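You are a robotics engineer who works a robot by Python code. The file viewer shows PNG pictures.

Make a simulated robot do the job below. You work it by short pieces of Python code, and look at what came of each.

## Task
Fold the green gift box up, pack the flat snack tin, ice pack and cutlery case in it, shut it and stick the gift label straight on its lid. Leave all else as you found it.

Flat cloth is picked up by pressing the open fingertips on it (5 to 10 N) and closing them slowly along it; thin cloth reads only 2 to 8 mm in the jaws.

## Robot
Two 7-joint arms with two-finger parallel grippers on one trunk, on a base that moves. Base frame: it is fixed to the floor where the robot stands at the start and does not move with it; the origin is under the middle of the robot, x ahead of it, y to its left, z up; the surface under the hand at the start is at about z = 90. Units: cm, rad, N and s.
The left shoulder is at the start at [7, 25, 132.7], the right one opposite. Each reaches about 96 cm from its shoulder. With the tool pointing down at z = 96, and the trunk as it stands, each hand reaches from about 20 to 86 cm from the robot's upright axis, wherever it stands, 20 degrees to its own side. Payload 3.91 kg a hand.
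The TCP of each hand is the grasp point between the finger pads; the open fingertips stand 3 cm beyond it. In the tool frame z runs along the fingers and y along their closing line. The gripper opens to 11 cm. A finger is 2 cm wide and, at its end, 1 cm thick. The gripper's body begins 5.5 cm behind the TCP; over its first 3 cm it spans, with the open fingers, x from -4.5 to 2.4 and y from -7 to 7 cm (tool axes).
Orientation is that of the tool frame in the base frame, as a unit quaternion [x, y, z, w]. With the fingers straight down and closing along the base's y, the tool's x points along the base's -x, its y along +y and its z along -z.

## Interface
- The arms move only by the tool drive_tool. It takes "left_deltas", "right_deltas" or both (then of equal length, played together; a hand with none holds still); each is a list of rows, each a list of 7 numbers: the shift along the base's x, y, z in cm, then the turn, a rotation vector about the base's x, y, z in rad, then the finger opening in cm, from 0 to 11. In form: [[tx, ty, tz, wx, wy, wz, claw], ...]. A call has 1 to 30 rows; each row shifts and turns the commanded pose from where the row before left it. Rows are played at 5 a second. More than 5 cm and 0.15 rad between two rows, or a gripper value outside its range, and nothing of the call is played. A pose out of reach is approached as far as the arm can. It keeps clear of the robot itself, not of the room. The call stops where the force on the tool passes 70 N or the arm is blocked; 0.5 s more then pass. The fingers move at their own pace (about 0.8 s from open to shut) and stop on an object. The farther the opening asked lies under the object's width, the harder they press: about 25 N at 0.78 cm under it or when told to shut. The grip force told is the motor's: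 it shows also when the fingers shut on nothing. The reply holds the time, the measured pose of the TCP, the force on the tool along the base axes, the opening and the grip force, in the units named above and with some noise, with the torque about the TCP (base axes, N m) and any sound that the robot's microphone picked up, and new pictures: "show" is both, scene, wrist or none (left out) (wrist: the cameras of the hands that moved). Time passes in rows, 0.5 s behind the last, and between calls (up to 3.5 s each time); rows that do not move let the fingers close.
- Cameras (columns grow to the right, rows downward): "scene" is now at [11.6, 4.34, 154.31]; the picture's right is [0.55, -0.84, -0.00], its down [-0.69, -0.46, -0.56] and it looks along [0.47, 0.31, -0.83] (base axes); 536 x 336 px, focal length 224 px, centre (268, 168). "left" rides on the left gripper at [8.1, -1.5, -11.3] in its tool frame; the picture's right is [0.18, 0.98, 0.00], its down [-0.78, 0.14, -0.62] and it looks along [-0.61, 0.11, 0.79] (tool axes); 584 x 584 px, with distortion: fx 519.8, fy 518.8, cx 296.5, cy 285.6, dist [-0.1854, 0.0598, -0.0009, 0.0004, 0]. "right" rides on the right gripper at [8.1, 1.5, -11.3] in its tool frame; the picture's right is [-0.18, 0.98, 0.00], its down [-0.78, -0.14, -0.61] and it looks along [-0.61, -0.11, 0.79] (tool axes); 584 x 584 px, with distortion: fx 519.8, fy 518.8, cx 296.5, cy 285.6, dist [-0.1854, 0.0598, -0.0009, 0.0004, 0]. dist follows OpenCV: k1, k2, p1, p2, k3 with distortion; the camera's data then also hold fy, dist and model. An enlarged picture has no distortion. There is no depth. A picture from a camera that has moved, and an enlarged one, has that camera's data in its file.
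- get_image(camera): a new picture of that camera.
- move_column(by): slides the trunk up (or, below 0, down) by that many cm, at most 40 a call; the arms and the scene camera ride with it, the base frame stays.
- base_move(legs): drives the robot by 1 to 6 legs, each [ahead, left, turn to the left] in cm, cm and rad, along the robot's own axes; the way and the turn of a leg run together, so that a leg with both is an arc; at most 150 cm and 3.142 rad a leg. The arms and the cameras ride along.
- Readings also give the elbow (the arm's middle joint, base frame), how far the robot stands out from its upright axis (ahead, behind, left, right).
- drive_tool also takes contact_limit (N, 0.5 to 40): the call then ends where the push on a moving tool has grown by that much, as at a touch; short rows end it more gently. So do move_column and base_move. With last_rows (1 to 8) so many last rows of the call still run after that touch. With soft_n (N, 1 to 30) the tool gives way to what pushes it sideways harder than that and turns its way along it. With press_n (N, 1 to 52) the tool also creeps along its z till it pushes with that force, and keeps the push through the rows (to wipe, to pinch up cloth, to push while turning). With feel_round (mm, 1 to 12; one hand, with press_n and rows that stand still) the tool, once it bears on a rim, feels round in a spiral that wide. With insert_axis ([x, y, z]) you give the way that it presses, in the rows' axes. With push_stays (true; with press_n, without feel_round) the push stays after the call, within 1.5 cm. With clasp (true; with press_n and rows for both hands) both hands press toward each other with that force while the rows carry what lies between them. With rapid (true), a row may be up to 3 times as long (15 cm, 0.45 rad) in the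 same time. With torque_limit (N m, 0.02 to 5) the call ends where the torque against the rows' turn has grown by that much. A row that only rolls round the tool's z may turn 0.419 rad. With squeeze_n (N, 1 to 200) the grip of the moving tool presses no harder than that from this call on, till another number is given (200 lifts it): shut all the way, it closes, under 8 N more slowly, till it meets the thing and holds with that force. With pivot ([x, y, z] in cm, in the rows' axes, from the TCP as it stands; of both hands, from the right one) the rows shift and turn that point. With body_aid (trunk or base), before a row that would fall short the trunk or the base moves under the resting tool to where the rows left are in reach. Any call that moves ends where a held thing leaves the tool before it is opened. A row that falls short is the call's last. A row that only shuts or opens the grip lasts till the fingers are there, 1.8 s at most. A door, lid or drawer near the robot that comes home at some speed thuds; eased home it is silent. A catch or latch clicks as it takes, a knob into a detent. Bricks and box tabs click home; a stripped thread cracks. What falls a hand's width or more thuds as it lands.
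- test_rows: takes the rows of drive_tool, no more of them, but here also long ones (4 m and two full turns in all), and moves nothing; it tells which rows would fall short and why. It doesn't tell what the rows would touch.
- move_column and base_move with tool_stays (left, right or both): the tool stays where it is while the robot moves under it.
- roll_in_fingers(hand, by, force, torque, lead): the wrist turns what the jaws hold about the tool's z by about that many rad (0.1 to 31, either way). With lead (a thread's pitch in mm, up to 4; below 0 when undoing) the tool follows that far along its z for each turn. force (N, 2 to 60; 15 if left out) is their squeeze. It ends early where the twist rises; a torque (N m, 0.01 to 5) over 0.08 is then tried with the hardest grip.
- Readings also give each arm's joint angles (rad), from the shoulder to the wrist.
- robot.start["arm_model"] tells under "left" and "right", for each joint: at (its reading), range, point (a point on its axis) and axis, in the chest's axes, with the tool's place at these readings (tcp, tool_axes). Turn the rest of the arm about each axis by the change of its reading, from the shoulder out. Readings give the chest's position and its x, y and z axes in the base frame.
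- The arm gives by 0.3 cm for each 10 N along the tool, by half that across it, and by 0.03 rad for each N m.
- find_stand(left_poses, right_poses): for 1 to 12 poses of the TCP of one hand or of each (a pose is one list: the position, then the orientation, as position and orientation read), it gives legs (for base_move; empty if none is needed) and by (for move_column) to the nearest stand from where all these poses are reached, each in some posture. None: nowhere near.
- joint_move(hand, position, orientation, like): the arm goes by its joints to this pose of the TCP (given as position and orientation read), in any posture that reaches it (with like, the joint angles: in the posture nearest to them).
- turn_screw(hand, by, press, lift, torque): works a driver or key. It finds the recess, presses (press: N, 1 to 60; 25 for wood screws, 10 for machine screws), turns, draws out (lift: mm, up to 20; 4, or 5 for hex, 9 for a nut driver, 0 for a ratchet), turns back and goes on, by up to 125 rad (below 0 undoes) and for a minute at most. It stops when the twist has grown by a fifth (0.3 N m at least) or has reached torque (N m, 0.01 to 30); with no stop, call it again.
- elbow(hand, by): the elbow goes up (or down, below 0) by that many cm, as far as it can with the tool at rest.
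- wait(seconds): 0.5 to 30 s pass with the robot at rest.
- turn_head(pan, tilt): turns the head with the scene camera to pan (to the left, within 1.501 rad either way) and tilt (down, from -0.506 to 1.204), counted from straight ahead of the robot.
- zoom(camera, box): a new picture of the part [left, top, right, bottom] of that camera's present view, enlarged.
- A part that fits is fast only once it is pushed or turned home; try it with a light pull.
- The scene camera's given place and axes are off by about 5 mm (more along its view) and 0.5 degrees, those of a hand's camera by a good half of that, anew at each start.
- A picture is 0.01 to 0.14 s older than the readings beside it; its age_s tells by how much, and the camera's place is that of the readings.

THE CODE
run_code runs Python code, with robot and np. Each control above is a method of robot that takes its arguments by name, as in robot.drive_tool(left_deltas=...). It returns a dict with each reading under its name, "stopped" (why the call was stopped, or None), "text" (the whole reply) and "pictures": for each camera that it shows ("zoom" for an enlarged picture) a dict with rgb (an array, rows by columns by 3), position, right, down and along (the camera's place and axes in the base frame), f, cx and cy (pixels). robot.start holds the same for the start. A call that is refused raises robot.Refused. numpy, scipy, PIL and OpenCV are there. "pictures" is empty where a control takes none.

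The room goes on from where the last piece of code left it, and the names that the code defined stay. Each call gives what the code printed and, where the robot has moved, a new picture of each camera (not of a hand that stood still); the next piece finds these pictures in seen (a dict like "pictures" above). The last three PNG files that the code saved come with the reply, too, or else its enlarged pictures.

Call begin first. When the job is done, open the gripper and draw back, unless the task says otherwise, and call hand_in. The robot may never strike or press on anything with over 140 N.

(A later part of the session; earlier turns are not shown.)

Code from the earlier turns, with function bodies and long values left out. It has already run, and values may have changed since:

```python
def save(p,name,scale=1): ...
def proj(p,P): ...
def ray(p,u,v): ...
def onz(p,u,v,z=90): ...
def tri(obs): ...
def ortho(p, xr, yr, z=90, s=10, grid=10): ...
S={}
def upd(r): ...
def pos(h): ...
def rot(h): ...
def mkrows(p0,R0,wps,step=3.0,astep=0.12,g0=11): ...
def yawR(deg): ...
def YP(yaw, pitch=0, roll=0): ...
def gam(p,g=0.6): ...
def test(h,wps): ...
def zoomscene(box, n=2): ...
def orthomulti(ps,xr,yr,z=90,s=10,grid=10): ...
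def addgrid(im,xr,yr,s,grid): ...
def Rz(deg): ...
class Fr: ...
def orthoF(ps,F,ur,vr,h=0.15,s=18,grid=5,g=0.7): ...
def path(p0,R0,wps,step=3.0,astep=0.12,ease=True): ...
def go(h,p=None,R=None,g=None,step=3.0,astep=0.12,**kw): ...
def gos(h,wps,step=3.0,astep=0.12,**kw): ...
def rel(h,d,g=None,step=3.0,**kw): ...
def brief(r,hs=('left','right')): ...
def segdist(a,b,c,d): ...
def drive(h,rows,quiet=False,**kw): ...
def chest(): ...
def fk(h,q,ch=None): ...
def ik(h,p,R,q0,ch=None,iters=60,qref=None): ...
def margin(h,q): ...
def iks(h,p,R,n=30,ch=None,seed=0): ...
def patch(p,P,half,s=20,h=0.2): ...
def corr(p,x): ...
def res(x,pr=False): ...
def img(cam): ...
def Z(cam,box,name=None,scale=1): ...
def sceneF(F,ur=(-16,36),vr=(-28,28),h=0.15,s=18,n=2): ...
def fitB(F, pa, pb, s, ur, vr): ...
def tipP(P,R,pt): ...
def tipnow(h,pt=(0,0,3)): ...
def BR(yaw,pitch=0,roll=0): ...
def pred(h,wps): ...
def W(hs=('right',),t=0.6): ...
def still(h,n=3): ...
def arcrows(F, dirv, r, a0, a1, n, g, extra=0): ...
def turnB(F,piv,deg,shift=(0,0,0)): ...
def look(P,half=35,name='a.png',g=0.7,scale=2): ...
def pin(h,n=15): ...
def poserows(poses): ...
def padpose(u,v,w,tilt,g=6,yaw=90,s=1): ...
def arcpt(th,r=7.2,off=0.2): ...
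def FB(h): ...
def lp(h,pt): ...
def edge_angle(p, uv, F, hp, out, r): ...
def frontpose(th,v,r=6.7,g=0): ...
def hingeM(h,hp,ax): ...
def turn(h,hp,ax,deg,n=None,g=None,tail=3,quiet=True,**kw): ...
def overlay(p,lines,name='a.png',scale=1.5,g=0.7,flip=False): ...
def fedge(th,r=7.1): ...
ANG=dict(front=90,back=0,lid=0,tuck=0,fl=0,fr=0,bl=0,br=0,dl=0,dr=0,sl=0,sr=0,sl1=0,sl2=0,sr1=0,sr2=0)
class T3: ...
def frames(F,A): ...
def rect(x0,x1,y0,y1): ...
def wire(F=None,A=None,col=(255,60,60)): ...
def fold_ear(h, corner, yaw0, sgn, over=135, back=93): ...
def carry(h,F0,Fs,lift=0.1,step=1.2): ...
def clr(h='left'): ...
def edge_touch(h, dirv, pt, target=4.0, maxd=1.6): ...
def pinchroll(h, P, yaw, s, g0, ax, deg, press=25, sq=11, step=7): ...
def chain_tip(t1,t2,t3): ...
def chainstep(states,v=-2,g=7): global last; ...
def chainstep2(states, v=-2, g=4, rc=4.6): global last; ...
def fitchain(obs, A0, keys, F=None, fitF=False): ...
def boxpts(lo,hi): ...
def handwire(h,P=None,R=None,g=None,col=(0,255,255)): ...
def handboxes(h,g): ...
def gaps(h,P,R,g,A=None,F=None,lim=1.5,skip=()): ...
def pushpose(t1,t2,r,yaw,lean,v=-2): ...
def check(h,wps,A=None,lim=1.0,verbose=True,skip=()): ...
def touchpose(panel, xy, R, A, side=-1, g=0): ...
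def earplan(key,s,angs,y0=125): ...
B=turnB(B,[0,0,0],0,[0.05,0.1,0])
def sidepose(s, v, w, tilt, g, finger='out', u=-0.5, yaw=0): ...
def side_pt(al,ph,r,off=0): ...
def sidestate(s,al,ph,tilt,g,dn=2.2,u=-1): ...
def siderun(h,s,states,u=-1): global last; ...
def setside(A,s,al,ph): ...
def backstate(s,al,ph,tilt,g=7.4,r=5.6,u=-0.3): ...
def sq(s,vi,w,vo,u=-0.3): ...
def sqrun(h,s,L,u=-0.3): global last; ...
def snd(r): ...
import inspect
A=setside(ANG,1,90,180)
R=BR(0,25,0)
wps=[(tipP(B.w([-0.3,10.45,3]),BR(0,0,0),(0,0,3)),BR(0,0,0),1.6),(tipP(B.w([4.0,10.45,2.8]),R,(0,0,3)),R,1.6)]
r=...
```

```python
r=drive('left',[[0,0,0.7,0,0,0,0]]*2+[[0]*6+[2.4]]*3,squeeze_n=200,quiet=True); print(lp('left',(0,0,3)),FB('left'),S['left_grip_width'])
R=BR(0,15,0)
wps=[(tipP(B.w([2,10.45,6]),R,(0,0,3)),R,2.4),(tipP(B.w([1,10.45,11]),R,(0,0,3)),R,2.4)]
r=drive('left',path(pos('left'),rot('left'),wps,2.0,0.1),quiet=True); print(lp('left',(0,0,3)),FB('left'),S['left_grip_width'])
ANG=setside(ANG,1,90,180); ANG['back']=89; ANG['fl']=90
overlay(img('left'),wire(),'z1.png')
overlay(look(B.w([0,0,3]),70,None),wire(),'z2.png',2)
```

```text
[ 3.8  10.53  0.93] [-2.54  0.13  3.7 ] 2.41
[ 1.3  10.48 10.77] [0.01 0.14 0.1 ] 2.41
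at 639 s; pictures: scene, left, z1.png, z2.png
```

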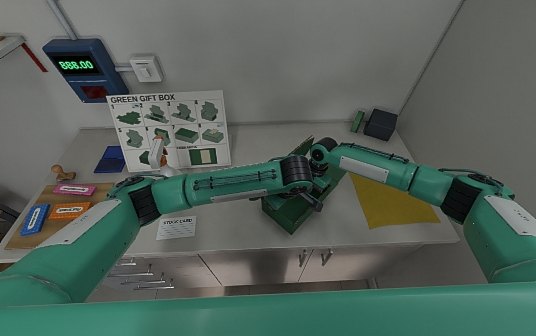

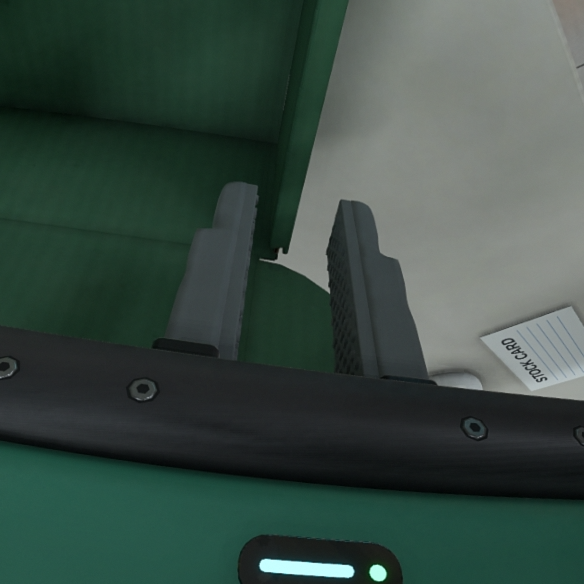

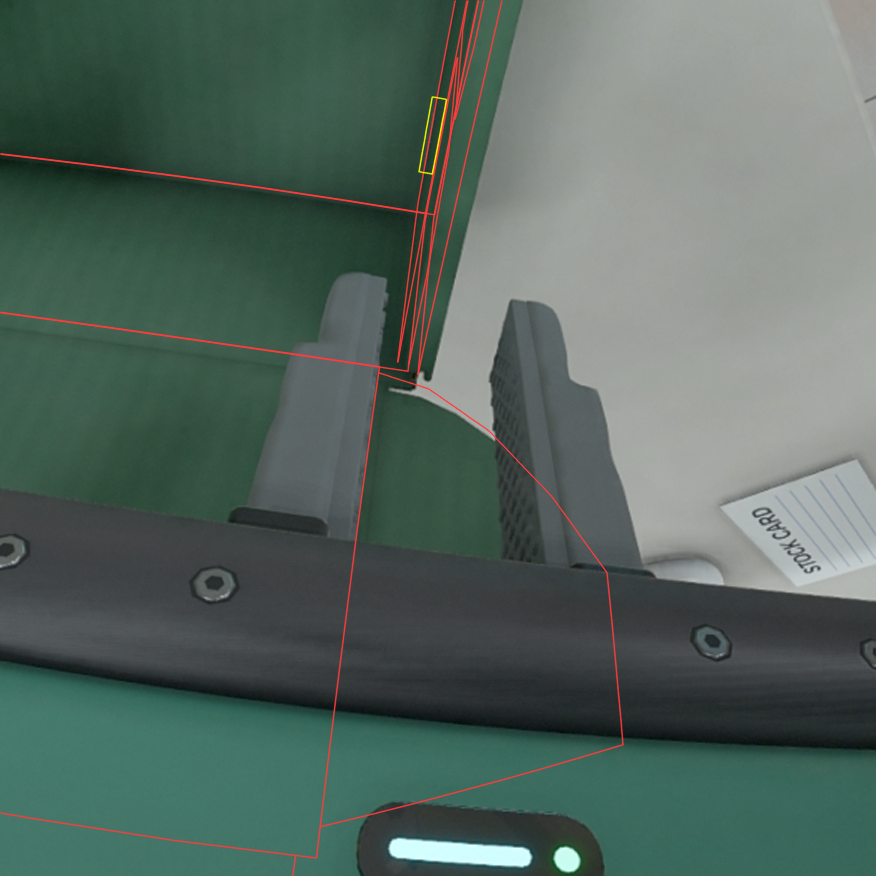

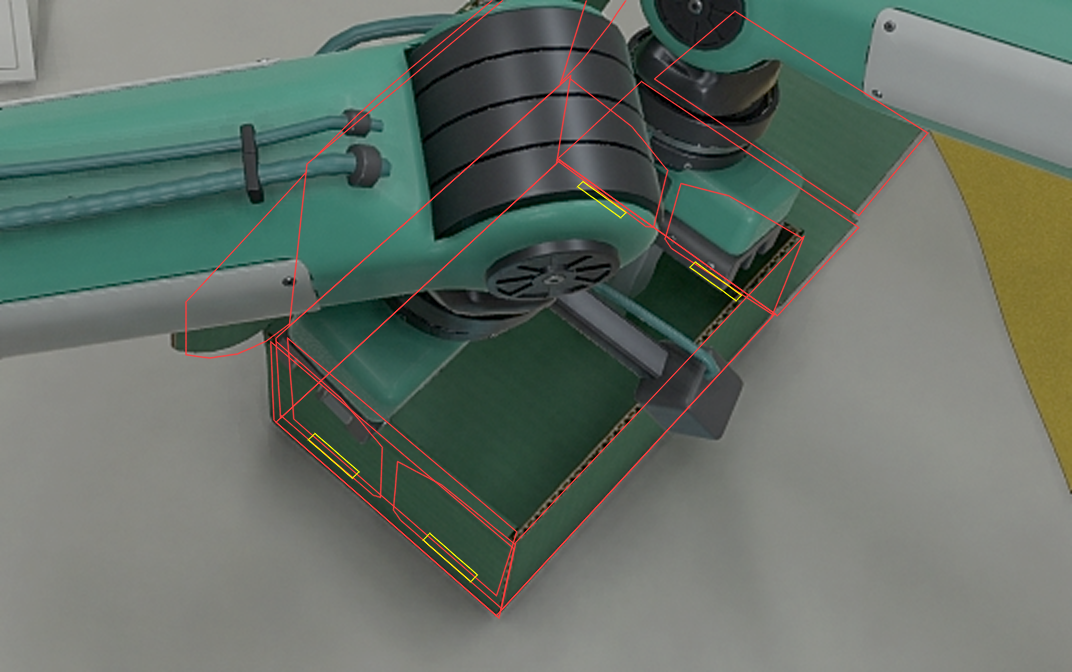

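```python
import linecache
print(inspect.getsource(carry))
ks=[k for k in linecache.cache if k.startswith('code')]
ks.sort(key=lambda k:int(k[4:]) if k[4:].isdigit() else 0)
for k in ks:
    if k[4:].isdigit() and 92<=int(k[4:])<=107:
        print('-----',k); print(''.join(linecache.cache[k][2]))
```

```text
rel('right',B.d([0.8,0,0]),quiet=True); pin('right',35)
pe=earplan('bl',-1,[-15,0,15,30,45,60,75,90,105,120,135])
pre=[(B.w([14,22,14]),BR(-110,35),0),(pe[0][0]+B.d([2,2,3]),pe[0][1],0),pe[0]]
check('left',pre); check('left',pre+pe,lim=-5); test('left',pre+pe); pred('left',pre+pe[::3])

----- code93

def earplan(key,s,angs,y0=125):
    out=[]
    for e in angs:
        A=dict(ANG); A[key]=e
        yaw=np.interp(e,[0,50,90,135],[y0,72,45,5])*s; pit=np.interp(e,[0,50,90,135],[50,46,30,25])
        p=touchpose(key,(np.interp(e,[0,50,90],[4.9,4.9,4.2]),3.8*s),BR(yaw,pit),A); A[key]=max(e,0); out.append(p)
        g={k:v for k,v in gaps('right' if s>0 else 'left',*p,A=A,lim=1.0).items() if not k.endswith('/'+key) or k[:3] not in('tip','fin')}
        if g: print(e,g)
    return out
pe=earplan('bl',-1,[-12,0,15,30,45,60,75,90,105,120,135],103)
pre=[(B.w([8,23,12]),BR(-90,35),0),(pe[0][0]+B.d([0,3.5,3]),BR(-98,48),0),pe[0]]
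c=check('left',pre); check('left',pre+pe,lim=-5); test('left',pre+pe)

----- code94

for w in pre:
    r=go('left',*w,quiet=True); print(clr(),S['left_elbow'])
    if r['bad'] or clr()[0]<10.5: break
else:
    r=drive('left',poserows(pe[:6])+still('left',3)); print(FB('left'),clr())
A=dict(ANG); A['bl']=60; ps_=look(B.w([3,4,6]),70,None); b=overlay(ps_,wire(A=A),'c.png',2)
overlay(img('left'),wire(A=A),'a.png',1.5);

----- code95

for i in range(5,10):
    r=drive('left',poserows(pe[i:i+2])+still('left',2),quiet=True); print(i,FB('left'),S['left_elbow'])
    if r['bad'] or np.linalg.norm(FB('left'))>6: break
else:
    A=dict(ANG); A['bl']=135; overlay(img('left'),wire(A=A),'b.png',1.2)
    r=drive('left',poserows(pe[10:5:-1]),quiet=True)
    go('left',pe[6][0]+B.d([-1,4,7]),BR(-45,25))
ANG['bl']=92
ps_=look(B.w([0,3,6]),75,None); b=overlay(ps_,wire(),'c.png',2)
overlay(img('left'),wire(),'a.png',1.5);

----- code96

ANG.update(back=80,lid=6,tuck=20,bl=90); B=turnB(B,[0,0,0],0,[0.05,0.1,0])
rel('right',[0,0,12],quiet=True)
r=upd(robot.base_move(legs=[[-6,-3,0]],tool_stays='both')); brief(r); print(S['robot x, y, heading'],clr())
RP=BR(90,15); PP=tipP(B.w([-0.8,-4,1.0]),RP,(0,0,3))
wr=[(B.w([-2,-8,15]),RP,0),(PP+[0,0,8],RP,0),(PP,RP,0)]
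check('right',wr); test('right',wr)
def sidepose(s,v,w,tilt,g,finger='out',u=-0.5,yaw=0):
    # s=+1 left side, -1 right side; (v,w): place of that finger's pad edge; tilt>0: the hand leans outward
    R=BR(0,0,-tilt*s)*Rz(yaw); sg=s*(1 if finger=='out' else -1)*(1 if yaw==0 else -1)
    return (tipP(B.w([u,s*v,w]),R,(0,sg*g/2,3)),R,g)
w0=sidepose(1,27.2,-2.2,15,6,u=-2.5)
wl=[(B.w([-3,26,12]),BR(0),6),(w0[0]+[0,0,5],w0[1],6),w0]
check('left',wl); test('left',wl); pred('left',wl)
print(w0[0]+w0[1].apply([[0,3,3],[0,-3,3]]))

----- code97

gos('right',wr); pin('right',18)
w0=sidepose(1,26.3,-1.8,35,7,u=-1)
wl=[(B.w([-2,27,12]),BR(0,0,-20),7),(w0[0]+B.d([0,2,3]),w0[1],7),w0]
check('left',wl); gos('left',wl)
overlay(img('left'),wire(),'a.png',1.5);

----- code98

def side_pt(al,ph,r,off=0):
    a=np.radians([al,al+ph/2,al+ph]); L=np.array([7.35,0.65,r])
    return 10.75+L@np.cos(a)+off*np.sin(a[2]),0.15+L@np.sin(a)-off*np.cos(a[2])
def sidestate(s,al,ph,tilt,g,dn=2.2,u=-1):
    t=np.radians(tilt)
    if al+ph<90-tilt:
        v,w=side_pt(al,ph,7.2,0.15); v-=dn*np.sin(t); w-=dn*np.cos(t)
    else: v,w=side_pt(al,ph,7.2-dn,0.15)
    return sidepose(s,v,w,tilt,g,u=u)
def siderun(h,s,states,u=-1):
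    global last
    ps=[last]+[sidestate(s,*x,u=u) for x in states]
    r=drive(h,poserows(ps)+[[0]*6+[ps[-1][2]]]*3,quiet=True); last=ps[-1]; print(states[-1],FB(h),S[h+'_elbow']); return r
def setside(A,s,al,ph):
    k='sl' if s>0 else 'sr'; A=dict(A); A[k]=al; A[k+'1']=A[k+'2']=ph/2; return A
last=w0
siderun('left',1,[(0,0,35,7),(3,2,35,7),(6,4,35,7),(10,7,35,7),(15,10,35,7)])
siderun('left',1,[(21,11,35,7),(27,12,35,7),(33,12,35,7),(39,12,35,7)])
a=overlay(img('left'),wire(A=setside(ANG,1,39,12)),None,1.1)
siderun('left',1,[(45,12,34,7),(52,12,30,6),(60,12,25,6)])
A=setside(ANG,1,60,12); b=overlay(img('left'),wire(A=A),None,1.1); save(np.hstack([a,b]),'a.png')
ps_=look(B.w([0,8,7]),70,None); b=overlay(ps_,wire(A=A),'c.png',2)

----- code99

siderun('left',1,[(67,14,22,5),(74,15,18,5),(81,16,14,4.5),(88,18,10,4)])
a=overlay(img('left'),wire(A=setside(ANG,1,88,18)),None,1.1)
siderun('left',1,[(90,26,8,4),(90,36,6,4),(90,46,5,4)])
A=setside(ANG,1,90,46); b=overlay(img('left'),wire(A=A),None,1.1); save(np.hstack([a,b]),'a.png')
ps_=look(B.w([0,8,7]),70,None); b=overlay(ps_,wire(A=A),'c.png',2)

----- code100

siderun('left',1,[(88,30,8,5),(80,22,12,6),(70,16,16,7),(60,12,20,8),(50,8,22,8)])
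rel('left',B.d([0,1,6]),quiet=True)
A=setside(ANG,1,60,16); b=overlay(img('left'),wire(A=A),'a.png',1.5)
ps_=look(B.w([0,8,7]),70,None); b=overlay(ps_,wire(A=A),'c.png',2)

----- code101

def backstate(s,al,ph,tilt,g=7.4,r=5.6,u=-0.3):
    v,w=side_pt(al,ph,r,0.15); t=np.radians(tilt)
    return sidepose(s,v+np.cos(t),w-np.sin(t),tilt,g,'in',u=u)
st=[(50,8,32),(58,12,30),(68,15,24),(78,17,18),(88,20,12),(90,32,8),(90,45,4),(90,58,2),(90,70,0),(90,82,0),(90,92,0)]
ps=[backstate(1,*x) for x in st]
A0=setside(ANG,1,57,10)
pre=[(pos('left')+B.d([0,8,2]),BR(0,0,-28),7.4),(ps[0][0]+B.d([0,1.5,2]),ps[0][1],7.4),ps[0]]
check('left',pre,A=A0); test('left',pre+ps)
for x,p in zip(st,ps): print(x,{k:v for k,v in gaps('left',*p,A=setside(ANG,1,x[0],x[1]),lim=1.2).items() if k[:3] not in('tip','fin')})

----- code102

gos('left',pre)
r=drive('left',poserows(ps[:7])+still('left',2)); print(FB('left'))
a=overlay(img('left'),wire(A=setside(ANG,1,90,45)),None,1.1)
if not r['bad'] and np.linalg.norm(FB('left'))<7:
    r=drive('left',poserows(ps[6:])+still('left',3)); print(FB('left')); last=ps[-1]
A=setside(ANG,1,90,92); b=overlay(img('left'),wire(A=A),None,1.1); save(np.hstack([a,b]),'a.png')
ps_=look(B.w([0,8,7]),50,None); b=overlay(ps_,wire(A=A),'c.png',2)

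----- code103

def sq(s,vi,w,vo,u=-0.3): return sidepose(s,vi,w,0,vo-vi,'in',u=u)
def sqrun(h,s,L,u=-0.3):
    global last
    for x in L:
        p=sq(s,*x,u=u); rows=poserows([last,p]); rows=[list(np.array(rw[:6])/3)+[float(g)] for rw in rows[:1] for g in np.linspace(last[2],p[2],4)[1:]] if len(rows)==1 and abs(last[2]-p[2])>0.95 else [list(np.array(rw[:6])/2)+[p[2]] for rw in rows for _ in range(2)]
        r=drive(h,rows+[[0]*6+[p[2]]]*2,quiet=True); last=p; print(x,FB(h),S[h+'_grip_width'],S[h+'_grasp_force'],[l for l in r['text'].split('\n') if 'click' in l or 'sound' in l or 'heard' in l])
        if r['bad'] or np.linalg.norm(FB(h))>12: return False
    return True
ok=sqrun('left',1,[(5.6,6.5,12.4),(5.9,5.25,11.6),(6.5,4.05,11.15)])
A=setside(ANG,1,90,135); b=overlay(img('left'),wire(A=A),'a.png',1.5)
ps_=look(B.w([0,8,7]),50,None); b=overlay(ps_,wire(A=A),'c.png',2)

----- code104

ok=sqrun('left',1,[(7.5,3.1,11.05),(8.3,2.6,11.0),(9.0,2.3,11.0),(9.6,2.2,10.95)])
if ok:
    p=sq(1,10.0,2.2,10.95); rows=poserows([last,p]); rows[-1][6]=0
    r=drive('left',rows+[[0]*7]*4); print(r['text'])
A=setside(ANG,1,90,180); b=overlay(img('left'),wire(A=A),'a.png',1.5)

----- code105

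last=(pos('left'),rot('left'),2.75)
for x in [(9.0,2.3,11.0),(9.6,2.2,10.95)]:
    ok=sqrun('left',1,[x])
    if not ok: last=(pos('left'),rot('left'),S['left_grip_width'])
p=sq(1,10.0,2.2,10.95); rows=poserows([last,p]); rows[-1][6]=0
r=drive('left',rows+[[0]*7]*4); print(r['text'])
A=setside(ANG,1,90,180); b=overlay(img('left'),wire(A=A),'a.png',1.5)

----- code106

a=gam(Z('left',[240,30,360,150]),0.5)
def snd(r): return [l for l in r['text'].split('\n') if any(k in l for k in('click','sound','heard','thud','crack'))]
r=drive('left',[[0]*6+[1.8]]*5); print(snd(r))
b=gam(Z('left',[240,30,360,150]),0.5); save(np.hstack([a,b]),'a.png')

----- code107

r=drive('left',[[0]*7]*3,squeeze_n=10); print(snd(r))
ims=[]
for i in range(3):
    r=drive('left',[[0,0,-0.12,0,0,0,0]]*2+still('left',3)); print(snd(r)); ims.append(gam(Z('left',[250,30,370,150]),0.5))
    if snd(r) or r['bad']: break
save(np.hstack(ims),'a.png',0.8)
at 639 s; pictures: none, as the robot has not moved
```

```python
r=drive('right',[[0,0,0.5,0,0,0,0]]*2+[[0,0,2.5,0,0,0,0]]*5,quiet=True); print(lp('right',(0,0,3)),S['right_elbow'])
def onwall(F,u=0.0,w=3.5,g=2.4,s=1,yaw=0):
    R=YP(F.deg+yaw); return (tipP(F.w([u,s*10.45,w]),R,(0,0,3)),R,g)
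F1=Fr(46.5,23,-41)
Fs=[Fr(46.1+0.4*k,19.3+min(1,k*2.5)*6-max(0,k-0.7)/0.3*2.3,48-89*k) for k in np.linspace(0,1,10)]
for F in Fs:
    f=frames(F,ANG); c=f['sr2']([[7.6,6.4,0],[7.6,-6.4,0]]); d=f['dl']([[6.35,0,0]]); print(round(F.deg),np.round(c[:,:2],0).tolist(),np.round(d[0]))
wl=[onwall(F) for F in Fs]
pred('left',wl)
```

```text
[-0.95 -4.2  13.25] [30.47, -18.06, 126.63]
48 [[70.0, 6.0], [61.0, -3.0]] [39. 35. 97.]
38 [[67.0, 4.0], [57.0, -4.0]] [42. 38. 97.]
28 [[64.0, 2.0], [53.0, -4.0]] [45. 40. 97.]
18 [[61.0, 1.0], [48.0, -3.0]] [48. 42. 97.]
8 [[56.0, 0.0], [44.0, -2.0]] [51. 42. 97.]
-1 [[52.0, -1.0], [39.0, -1.0]] [54. 41. 97.]
-11 [[47.0, -2.0], [35.0, 1.0]] [56. 40. 97.]
-21 [[43.0, -2.0], [31.0, 2.0]] [59. 37. 97.]
-31 [[38.0, -2.0], [27.0, 5.0]] [61. 34. 97.]
-41 [[34.0, -1.0], [24.0, 7.0]] [62. 30. 97.]
 pred left err 0.00 q [ 0.83  0.2  -1.37  1.63  0.85 -1.62  2.1 ] elbow [ 26.  61. 115.] wrist [ 38.  26. 116.] bottle 21.7
 pred left err 0.00 q [ 0.87  0.27 -1.39  1.64  0.9  -1.58  1.9 ] elbow [ 26.  64. 116.] wrist [ 40.  29. 116.] bottle 20.3
 pred left err 0.00 q [ 0.9   0.32 -1.4   1.63  0.94 -1.54  1.69] elbow [ 26.  66. 118.] wrist [ 41.  32. 116.] bottle 18.9
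 pred left err 0.00 q [ 0.94  0.36 -1.42  1.61  0.98 -1.51  1.47] elbow [ 26.  67. 119.] wrist [ 43.  34. 116.] bottle 17.4
 pred left err 0.00 q [ 0.97  0.37 -1.44  1.57  1.02 -1.47  1.26] elbow [ 27.  68. 120.] wrist [ 45.  36. 116.] bottle 16.1
 pred left err 0.00 q [ 1.    0.36 -1.46  1.51  1.05 -1.45  1.06] elbow [ 28.  67. 121.] wrist [ 47.  36. 116.] bottle 15.3
 pred left err 0.00 q [ 1.03  0.33 -1.47  1.44  1.08 -1.42  0.85] elbow [ 29.  66. 122.] wrist [ 48.  36. 116.] bottle 14.6
 pred left err 0.00 q [ 1.06  0.29 -1.49  1.36  1.11 -1.4   0.66] elbow [ 30.  65. 123.] wrist [ 50.  34. 116.] bottle 14.5
 pred left err 0.00 q [ 1.09  0.23 -1.51  1.28  1.13 -1.39  0.46] elbow [ 31.  62. 123.] wrist [ 52.  33. 116.] bottle 14.9
 pred left err 0.00 q [ 1.11  0.16 -1.52  1.18  1.15 -1.37  0.26] elbow [ 32.  60. 124.] wrist [ 53.  31. 116.] bottle 15.7
at 641 s; pictures: scene, right
```

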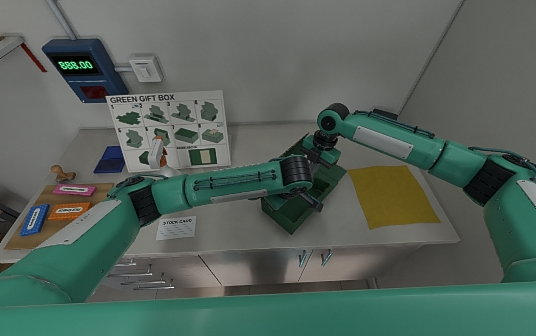

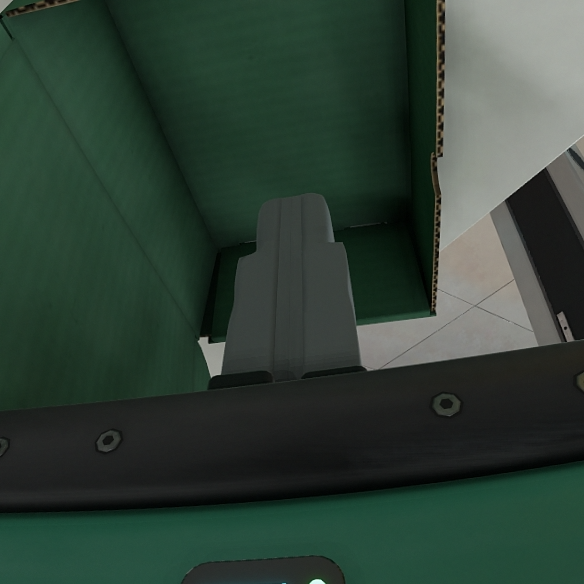

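```python
wr=[(B.w([-5,-10,20]),BR(80,10),0),(np.array([38,-2,116.]),YP(40),4),(np.array([33,-4,116.]),YP(-30),7)]
check('right',wr); pred('right',wr); test('right',wr)
wl=[onwall(B,-2,9.5),onwall(B,-2,3.5)]
check('left',wl)
```

```text
check right ikerr 0.0 elbow y -33 bottle 49 {'rail/tuck': -0.1, 'house/tuck': -1.1}
 pred right err 0.00 q [ 1.13  0.8  -1.29  1.71  1.43 -1.53 -1.3 ] elbow [ 29. -22. 129.] wrist [ 52.   6. 129.] bottle 58.0
 pred right err 0.00 q [ 1.08  1.2  -1.19  2.2   1.38 -1.61  0.33] elbow [ 17. -33. 134.] wrist [ 38.  -2. 135.] bottle 68.2
 pred right err 0.00 q [ 1.    1.34 -1.15  2.33  1.38 -1.56  1.56] elbow [ 12. -35. 136.] wrist [ 33.  -4. 135.] bottle 71.0
every row is in reach
check left ikerr 0.0 elbow y 60 bottle 16 {'wrist/tuck': 0.6, 'tip1/sl': 0.7, 'tip-1/sl2': 0.7, 'fin1/sl': 0.7, 'fin-1/sl2': 0.7}
at 641 s; pictures: scene
```

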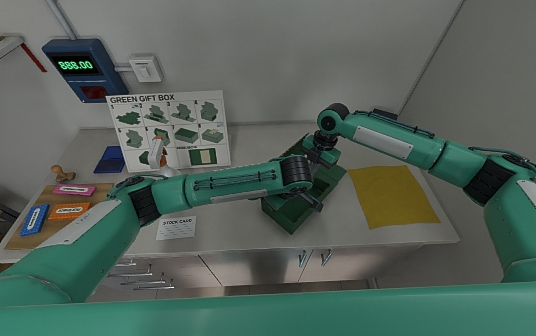

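```python
B0=B
for F in (Fr(46.5,23,-41),Fr(46.5,27,-41),Fr(48,27,-55)):
    B=F; print(F.o,F.deg)
    w0=sidepose(-1,26.3,-1.8,35,7,u=-1)
    pred('right',[(np.array([40,8,122.]),YP(40),4),(np.array([30,8,115.]),YP(-41),7),w0,sidestate(-1,39,12,35,7),sidestate(-1,90,46,5,4)])
    RP=BR(-90,15); PP=tipP(B.w([-0.8,4,1.0]),RP,(0,0,3)); pred('left',[onwall(F),(PP,RP,0)])
    print(w0[0]+w0[1].apply([[0,3.5,3],[0,-3.5,3]]))
B=B0
```

```text
[46.5 23.  90. ] -41
 pred right err 0.00 q [ 1.23  0.91 -1.17  2.15  1.46 -1.79  0.56] elbow [ 27. -26. 133.] wrist [ 40.   8. 141.] bottle 60.5
 pred right err 0.00 q [ 0.99  0.99 -1.19  2.42  1.28 -1.73  2.13] elbow [ 22. -28. 129.] wrist [ 30.   8. 134.] bottle 60.3
 pred right err 0.00 q [ 0.36  1.2  -1.31  2.15  0.31 -0.55  2.16] elbow [  9. -33. 126.] wrist [ 22.  -4. 108.] bottle 71.4
 pred right err 0.00 q [ 0.59  1.18 -1.27  2.33  0.59 -0.82  2.09] elbow [ 13. -33. 127.] wrist [ 26.   1. 119.] bottle 65.8
 pred right err 0.00 q [ 0.96  0.62 -1.31  1.93  1.04 -1.56  2.01] elbow [ 30. -17. 122.] wrist [ 41.  18. 124.] bottle 45.6
 pred left err 0.00 q [ 1.13  0.16 -1.56  1.18  1.19 -1.35  0.27] elbow [ 32.  60. 124.] wrist [ 53.  31. 116.] bottle 15.7
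 pred left err 0.00 q [ 1.1   0.16 -1.6   1.16  1.44 -1.23 -1.37] elbow [ 32.  60. 123.] wrist [ 52.  31. 112.] bottle 15.8
[[32.25  8.13 92.22]
 [28.49  3.81 88.2 ]]
[46.5 27.  90. ] -41
 pred right err 0.00 q [ 1.23  0.91 -1.17  2.15  1.46 -1.79  0.56] elbow [ 27. -26. 133.] wrist [ 40.   8. 141.] bottle 60.5
 pred right err 0.00 q [ 0.99  0.99 -1.19  2.42  1.28 -1.73  2.13] elbow [ 22. -28. 129.] wrist [ 30.   8. 134.] bottle 60.3
 pred right err 0.00 q [ 0.37  1.11 -1.32  2.17  0.28 -0.66  2.19] elbow [ 10. -31. 123.] wrist [ 22.   0. 108.] bottle 67.7
 pred right err 0.00 q [ 0.6   1.06 -1.27  2.33  0.54 -0.93  2.14] elbow [ 15. -30. 124.] wrist [ 26.   5. 119.] bottle 62.1
 pred right err 0.00 q [ 0.97  0.52 -1.31  1.88  1.02 -1.58  2.05] elbow [ 31. -13. 121.] wrist [ 41.  22. 124.] bottle 41.7
 pred left err 0.00 q [ 1.13  0.25 -1.56  1.24  1.2  -1.34  0.25] elbow [ 31.  63. 125.] wrist [ 53.  35. 116.] bottle 13.9
 pred left err 0.00 q [ 1.1   0.24 -1.61  1.22  1.45 -1.22 -1.4 ] elbow [ 31.  63. 124.] wrist [ 52.  35. 112.] bottle 14.0
[[32.25 12.13 92.22]
 [28.49  7.81 88.2 ]]
[48. 27. 90.] -55
 pred right err 0.00 q [ 1.23  0.91 -1.17  2.15  1.46 -1.79  0.56] elbow [ 27. -26. 133.] wrist [ 40.   8. 141.] bottle 60.5
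 pred right err 0.00 q [ 0.99  0.99 -1.19  2.42  1.28 -1.73  2.13] elbow [ 22. -28. 129.] wrist [ 30.   8. 134.] bottle 60.3
 pred right err 0.00 q [ 0.34  0.96 -1.38  2.23 -0.02 -0.96  2.57] elbow [ 11. -28. 118.] wrist [ 18.   7. 108.] bottle 63.5
 pred right err 0.00 q [ 0.56  0.9  -1.3   2.37  0.29 -1.21  2.48] elbow [ 17. -26. 119.] wrist [ 23.  11. 119.] bottle 58.2
 pred right err 0.00 q [ 0.93  0.47 -1.25  1.84  0.96 -1.64  2.27] elbow [ 31. -11. 120.] wrist [ 42.  24. 124.] bottle 40.2
 pred left err 0.00 q [ 1.16  0.15 -1.58  1.07  1.24 -1.32 -0.07] elbow [ 33.  60. 125.] wrist [ 57.  33. 116.] bottle 15.0
 pred left err 0.00 q [ 1.12  0.15 -1.6   1.05  1.49 -1.3  -1.72] elbow [ 32.  59. 124.] wrist [ 55.  33. 112.] bottle 14.9
[[30.58 16.02 92.22]
 [25.88 12.73 88.2 ]]
at 641 s; pictures: none, as the robot has not moved
```

```python
wr=[(B.w([-6,-8,16.5]),BR(85,12),0),(np.array([38,7,113.]),YP(50),4),(np.array([30,7,113.]),YP(-45),7)]
c=check('right',wr)
if c[1]>-31 and all(v>0.3 for v in c[3].values()):
    gos('right',wr)
    wl=[onwall(B,-2.3,10),onwall(B,-2.3,3.5)]
    gos('left',wl,step=1.5)
    r=drive('left',[[0]*7]*4,squeeze_n=25); print(FB('left'))
overlay(look(B.w([0,0,8]),80,None),wire(),'z2.png',2);
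```

```text
check right ikerr 0.0 elbow y -27 bottle 50 {'rail/tuck': 0.7, 'house/tuck': -0.5}
at 641 s; pictures: z2.png
```

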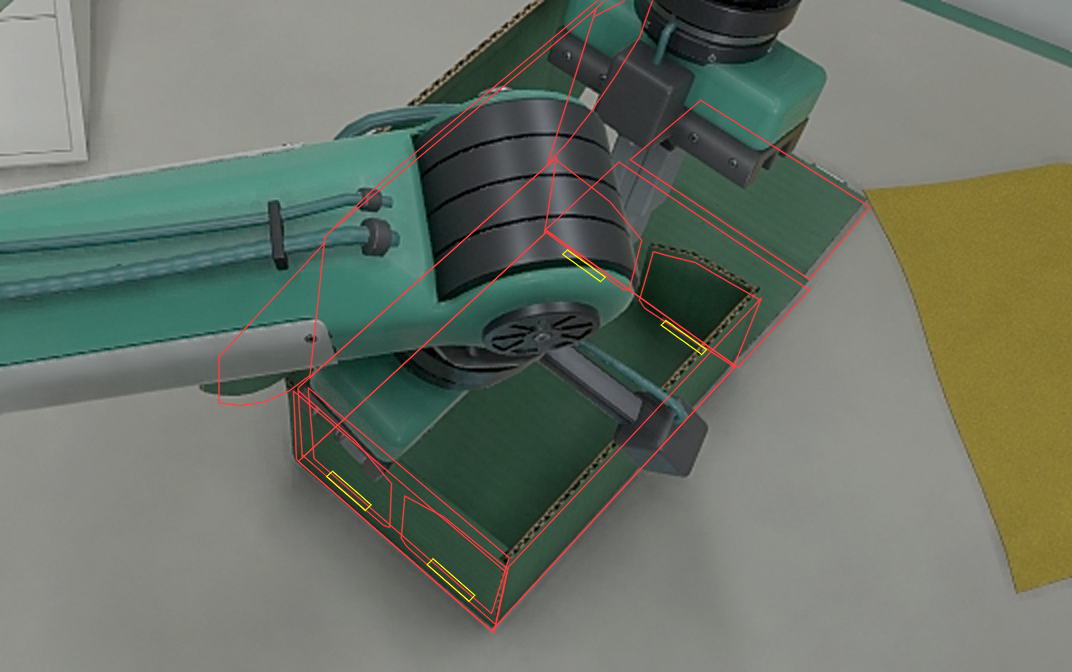

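```python
gos('right',wr)
wl=[onwall(B,-2.3,10),onwall(B,-2.3,3.5)]
gos('left',wl,step=1.5)
r=drive('left',[[0]*7]*4,squeeze_n=25); print(FB('left'))
ANG['back']=85; ANG['lid']=2
overlay(look(B.w([0,0,8]),80,None),wire(),'z2.png',2);
```

```text
t=648.1 stop=None
 right p=[ 29.89   7.02 113.07] z=[-0.  0. -1.] y=[ 0.71  0.71 -0.  ] F=[0.7, 0.7, 0.2] T=[0.02, 0.0, -0.01] w=6.97 g=0.0 el=[ 20. -28. 127.]
t=651.1 stop=None
 left p=[36.46 24.66 96.52] z=[ 0.  0. -1.] y=[-0.74  0.67  0.  ] F=[0.3, -0.3, 0.0] T=[0.05, 0.01, 0.02] w=2.41 g=0.1 el=[ 26.  60. 115.]
t=652.3 stop=None
 left p=[36.47 24.67 96.54] z=[ 0.  0. -1.] y=[-0.74  0.67  0.  ] F=[-0.4, 0.1, 0.1] T=[-0.01, -0.04, -0.01] w=0.88 g=25.2 el=[ 26.  60. 115.]
[-0.19  0.36  0.1 ]
at 652 s; pictures: scene, right, left, z2.png
```

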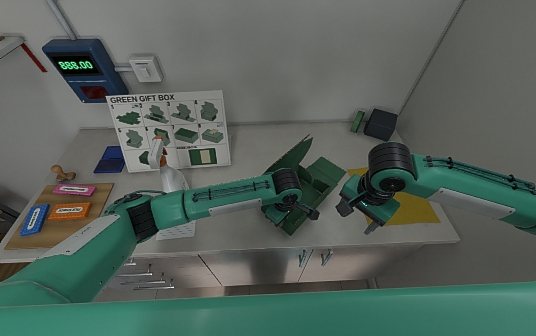

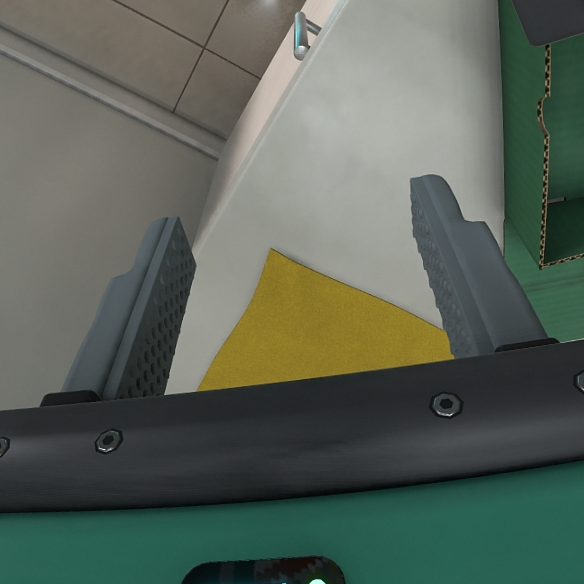

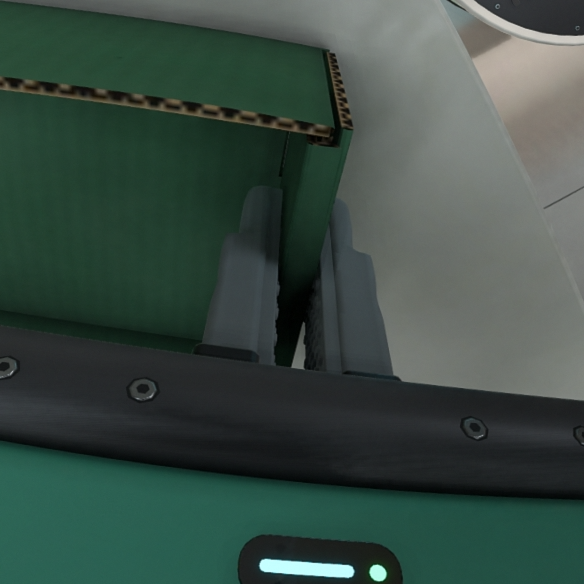

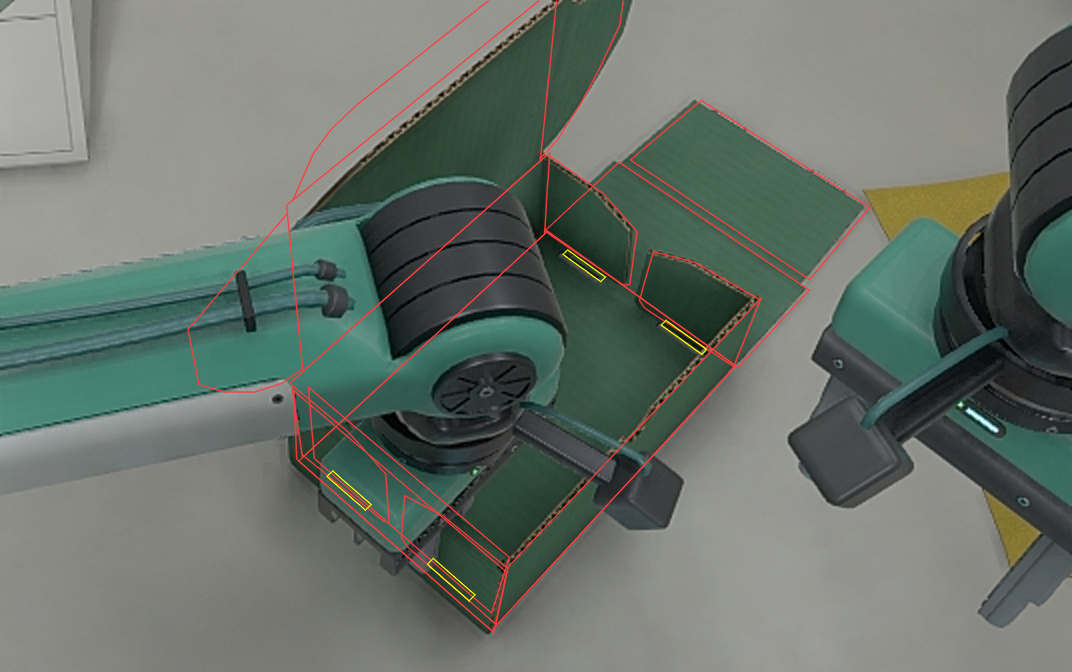

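```python
F0=B
Fs=[Fr(46.1+2.2*k,19.34+min(1,k*3)*9.66,48-100*max(0,k-0.1)/0.9) for k in np.linspace(0,1,13)[1:]]
p=F0.l(pos('left')); Rl=F0.R.inv()*rot('left')
wl=[(F.w(p),F.R*Rl,0) for F in Fs]
c=check('left',wl,lim=-9)
if c[2]>11.5 and c[0]<0.3:
    r=carry('left',F0,Fs,lift=0.15); B=Fs[-1]; print(clr())
overlay(look(B.w([0,-3,8]),80,None),wire(),'z2.png',2);
```

```text
check left ikerr 0.0 elbow y 62 bottle 10 {}
at 652 s; pictures: z2.png
```

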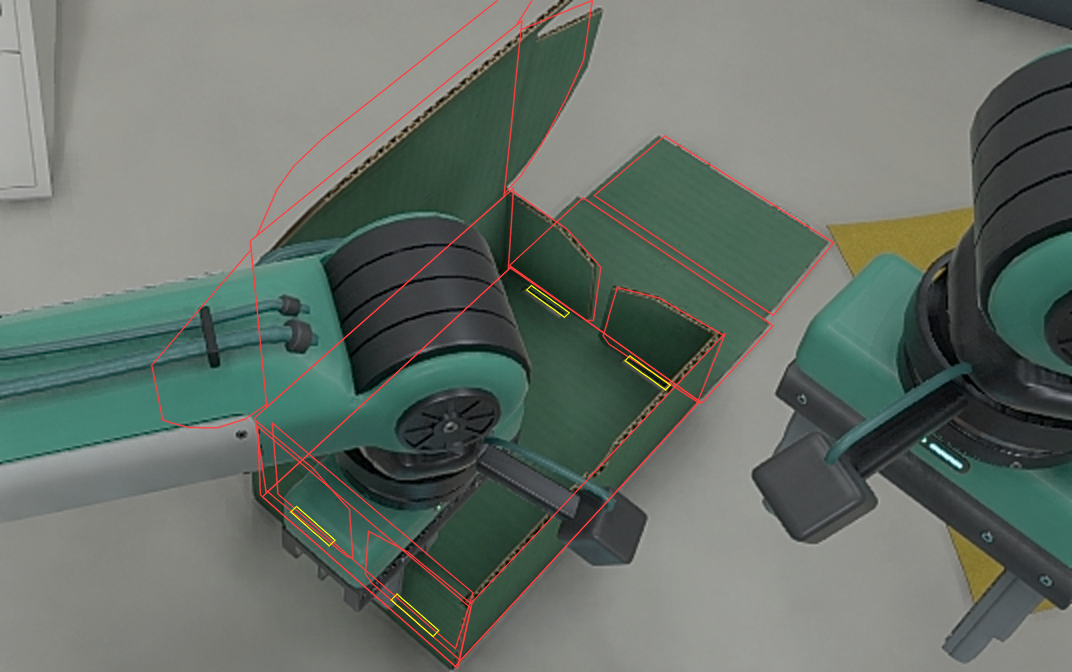

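```python
ks=np.linspace(0,1,13)[1:]
Fs=[Fr(np.interp(k,[0,0.6,1],[46.1,45.5,48.3]),np.interp(k,[0,0.25,0.75,1],[19.34,25.2,25.2,28.5]),48-100*max(0,k-0.08)/0.92) for k in ks]
wl=[(F.w(p),F.R*Rl,0) for F in Fs]
c=check('left',wl,lim=-9)
print([round(float(frames(F,ANG)['sr2']([[7.6,6.4,0],[7.6,-6.4,0]])[:,1].min()),1) for F in Fs])
if c[2]>11.5 and c[0]<0.3:
    r=carry('left',F0,Fs,lift=0.15); B=Fs[-1]; print(clr())
overlay(look(B.w([0,-3,8]),80,None),wire(),'z2.png',2);
```

```text
check left ikerr 0.0 elbow y 62 bottle 11 {}
[-1.2, -1.3, -0.9, -1.7, -1.9, -1.4, -1.7, -1.9, -1.4, 0.9, 3.8, 7.2]
at 652 s; pictures: z2.png
```

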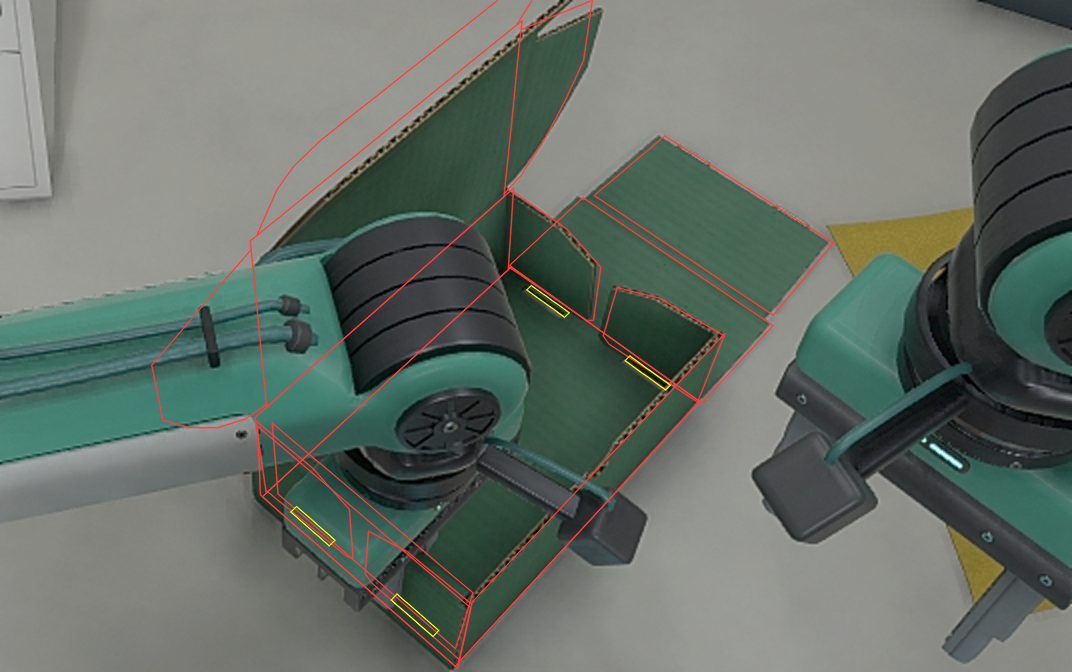

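```python
r=upd(robot.elbow(hand='left',by=5)); brief(r,('left',))
c=check('left',wl,lim=-9)
if c[2]>10.8 and c[0]<0.3:
    r=carry('left',F0,Fs[:7],lift=0.15); B=Fs[6]; print(clr(),S['left_elbow'])
    if not r['bad']:
        r=carry('left',B,Fs[7:],lift=0.15); B=Fs[-1]; print(clr(),S['left_elbow'])
overlay(look(B.w([0,-3,8]),80,None),wire(),'z2.png',2);
```

```text
t=653.1 stop=None
 left p=[36.51 24.68 96.53] z=[ 0.    0.01 -1.  ] y=[-0.74  0.67  0.  ] F=[0.3, -0.1, 0.0] T=[-0.08, -0.04, 0.06] w=0.88 g=25.3 el=[ 30.  61. 121.]
check left ikerr 0.0 elbow y 62 bottle 12 {}
t=659.1 stop=None
 left p=[44.31 36.25 96.58] z=[ 0.  0. -1.] y=[0.11 0.99 0.  ] F=[-0.4, 0.9, 1.3] T=[-0.06, -0.06, 0.03] w=0.88 g=25.1 el=[ 30.  69. 126.]
(12.2, 26.8) [30.18, 68.81, 126.19]
t=664.0 stop=None
 left p=[55.4  37.13 96.7 ] z=[ 0.  0. -1.] y=[0.78 0.62 0.  ] F=[0.3, 0.2, 0.5] T=[-0.08, 0.03, -0.01] w=0.88 g=25.4 el=[ 33.  64. 128.]
(12.2, 26.0) [32.68, 63.96, 128.32]
at 664 s; pictures: scene, left, z2.png
```

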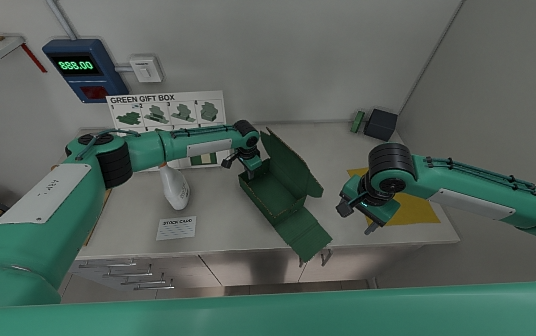

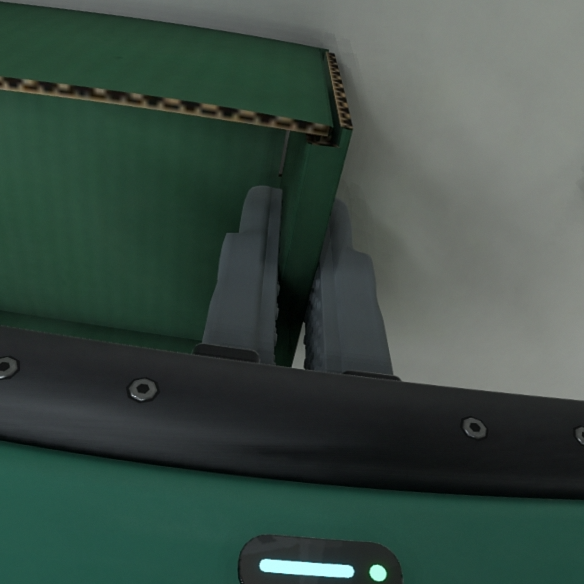

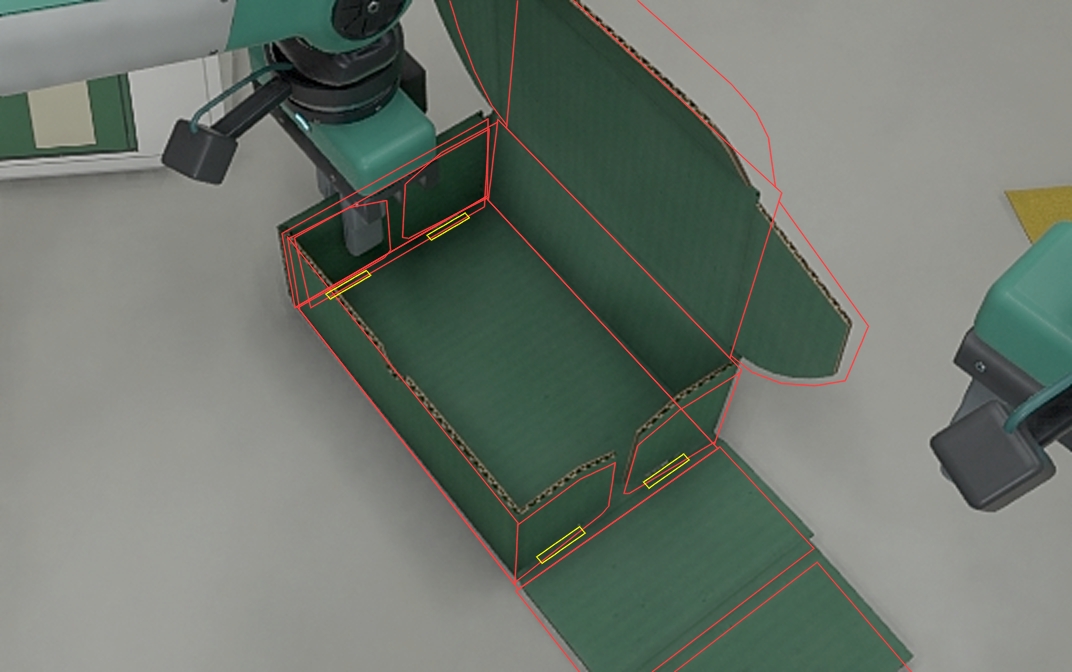

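```python
drive('left',[[0,0,-0.2,0,0,0,0]]+[[0]*7]*2,quiet=True); print(FB('left'))
drive('left',[[0]*6+[2.6]]*3,squeeze_n=200,quiet=True)
ANG.update(back=88,lid=5,tuck=33)
RP=BR(0,12); PP=tipP(B.w([-0.5,5.5,1.0]),RP,(0,0,3))
wl=[(tipP(B.w([-2.5,10.45,9.5]),BR(0,8),(0,0,3)),BR(0,8),2.6),(tipP(B.w([-2,5.5,9.5]),RP,(0,0,3)),RP,0),(PP,RP,0)]
c=check('left',wl)
if c[2]>10.8:
    gos('left',wl,step=2); pin('left',18); print(clr(),lp('left',(0,0,3)))
overlay(look(B.w([0,-6,6]),70,None),wire(),'z2.png',2);
```

```text
[-0.54 -0.21  3.6 ]
check left ikerr 0.0 elbow y 66 bottle 11 {'tip-1/fl': 0.7, 'tip-1/sl2': 0.4, 'fin-1/sl2': 0.6, 'tip1/base': 0.5, 'tip-1/base': 0.5, 'tip1/table': 0.8, 'tip-1/table': 0.8}
t=669.0 stop=None
 left p=[51.81 32.78 93.8 ] z=[ 0.13 -0.16 -0.98] y=[0.79 0.62 0.  ] F=[-0.3, -1.3, -0.6] T=[0.01, 0.01, 0.03] w=0.00 g=19.4 el=[ 31.  66. 125.]
t=670.6 stop=None
 left p=[51.72 32.75 93.46] z=[ 0.13 -0.16 -0.98] y=[0.79 0.62 0.  ] F=[-3.0, 2.3, 17.2] T=[0.16, 0.12, -0.02] w=0.00 g=19.3 el=[ 31.  66. 125.]
(11.3, 27.2) [-0.61  5.32  0.53]
at 671 s; pictures: scene, left, z2.png
```

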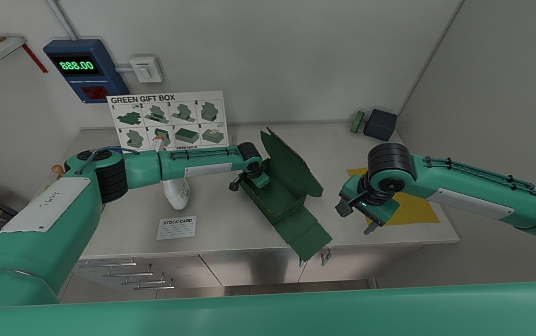

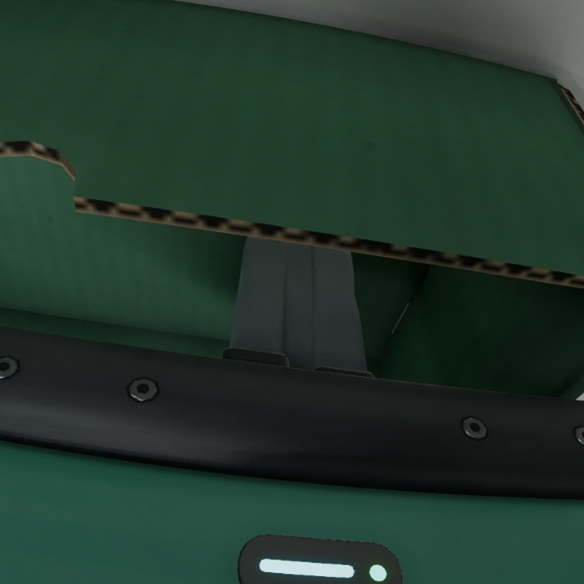

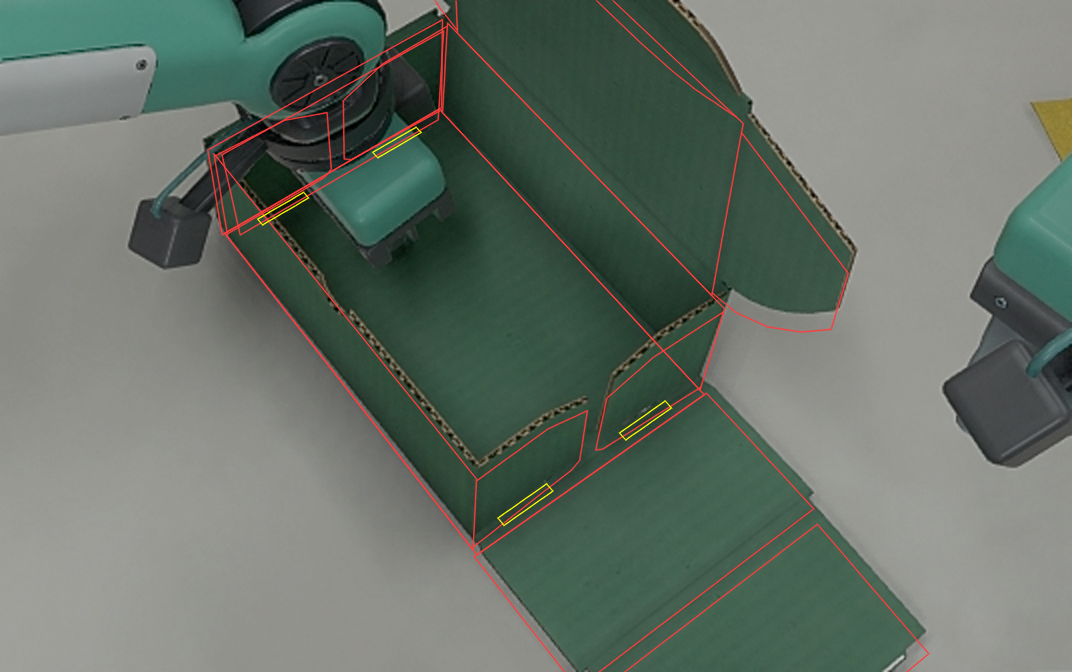

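```python
B=turnB(B,[0,0,0],0,[0.25,0.35,0]); ANG.update(back=86,lid=3,tuck=28)
wr=[(B.w([-2,-24,16]),BR(0,0,20),7)]
c=check('right',wr); test('right',wr)
gos('right',wr)
overlay(img('right'),wire(),'a.png',1.5);
```

```text
check right ikerr 0.0 elbow y -27 bottle 51 {}
every row is in reach
t=672.7 stop=None
 right p=[ 28.83  15.41 106.11] z=[ 0.27  0.2  -0.94] y=[0.74 0.57 0.34] F=[0.4, 0.2, 1.0] T=[0.0, 0.02, -0.03] w=6.97 g=0.1 el=[ 18. -25. 119.]
at 673 s; pictures: scene, right, a.png
```

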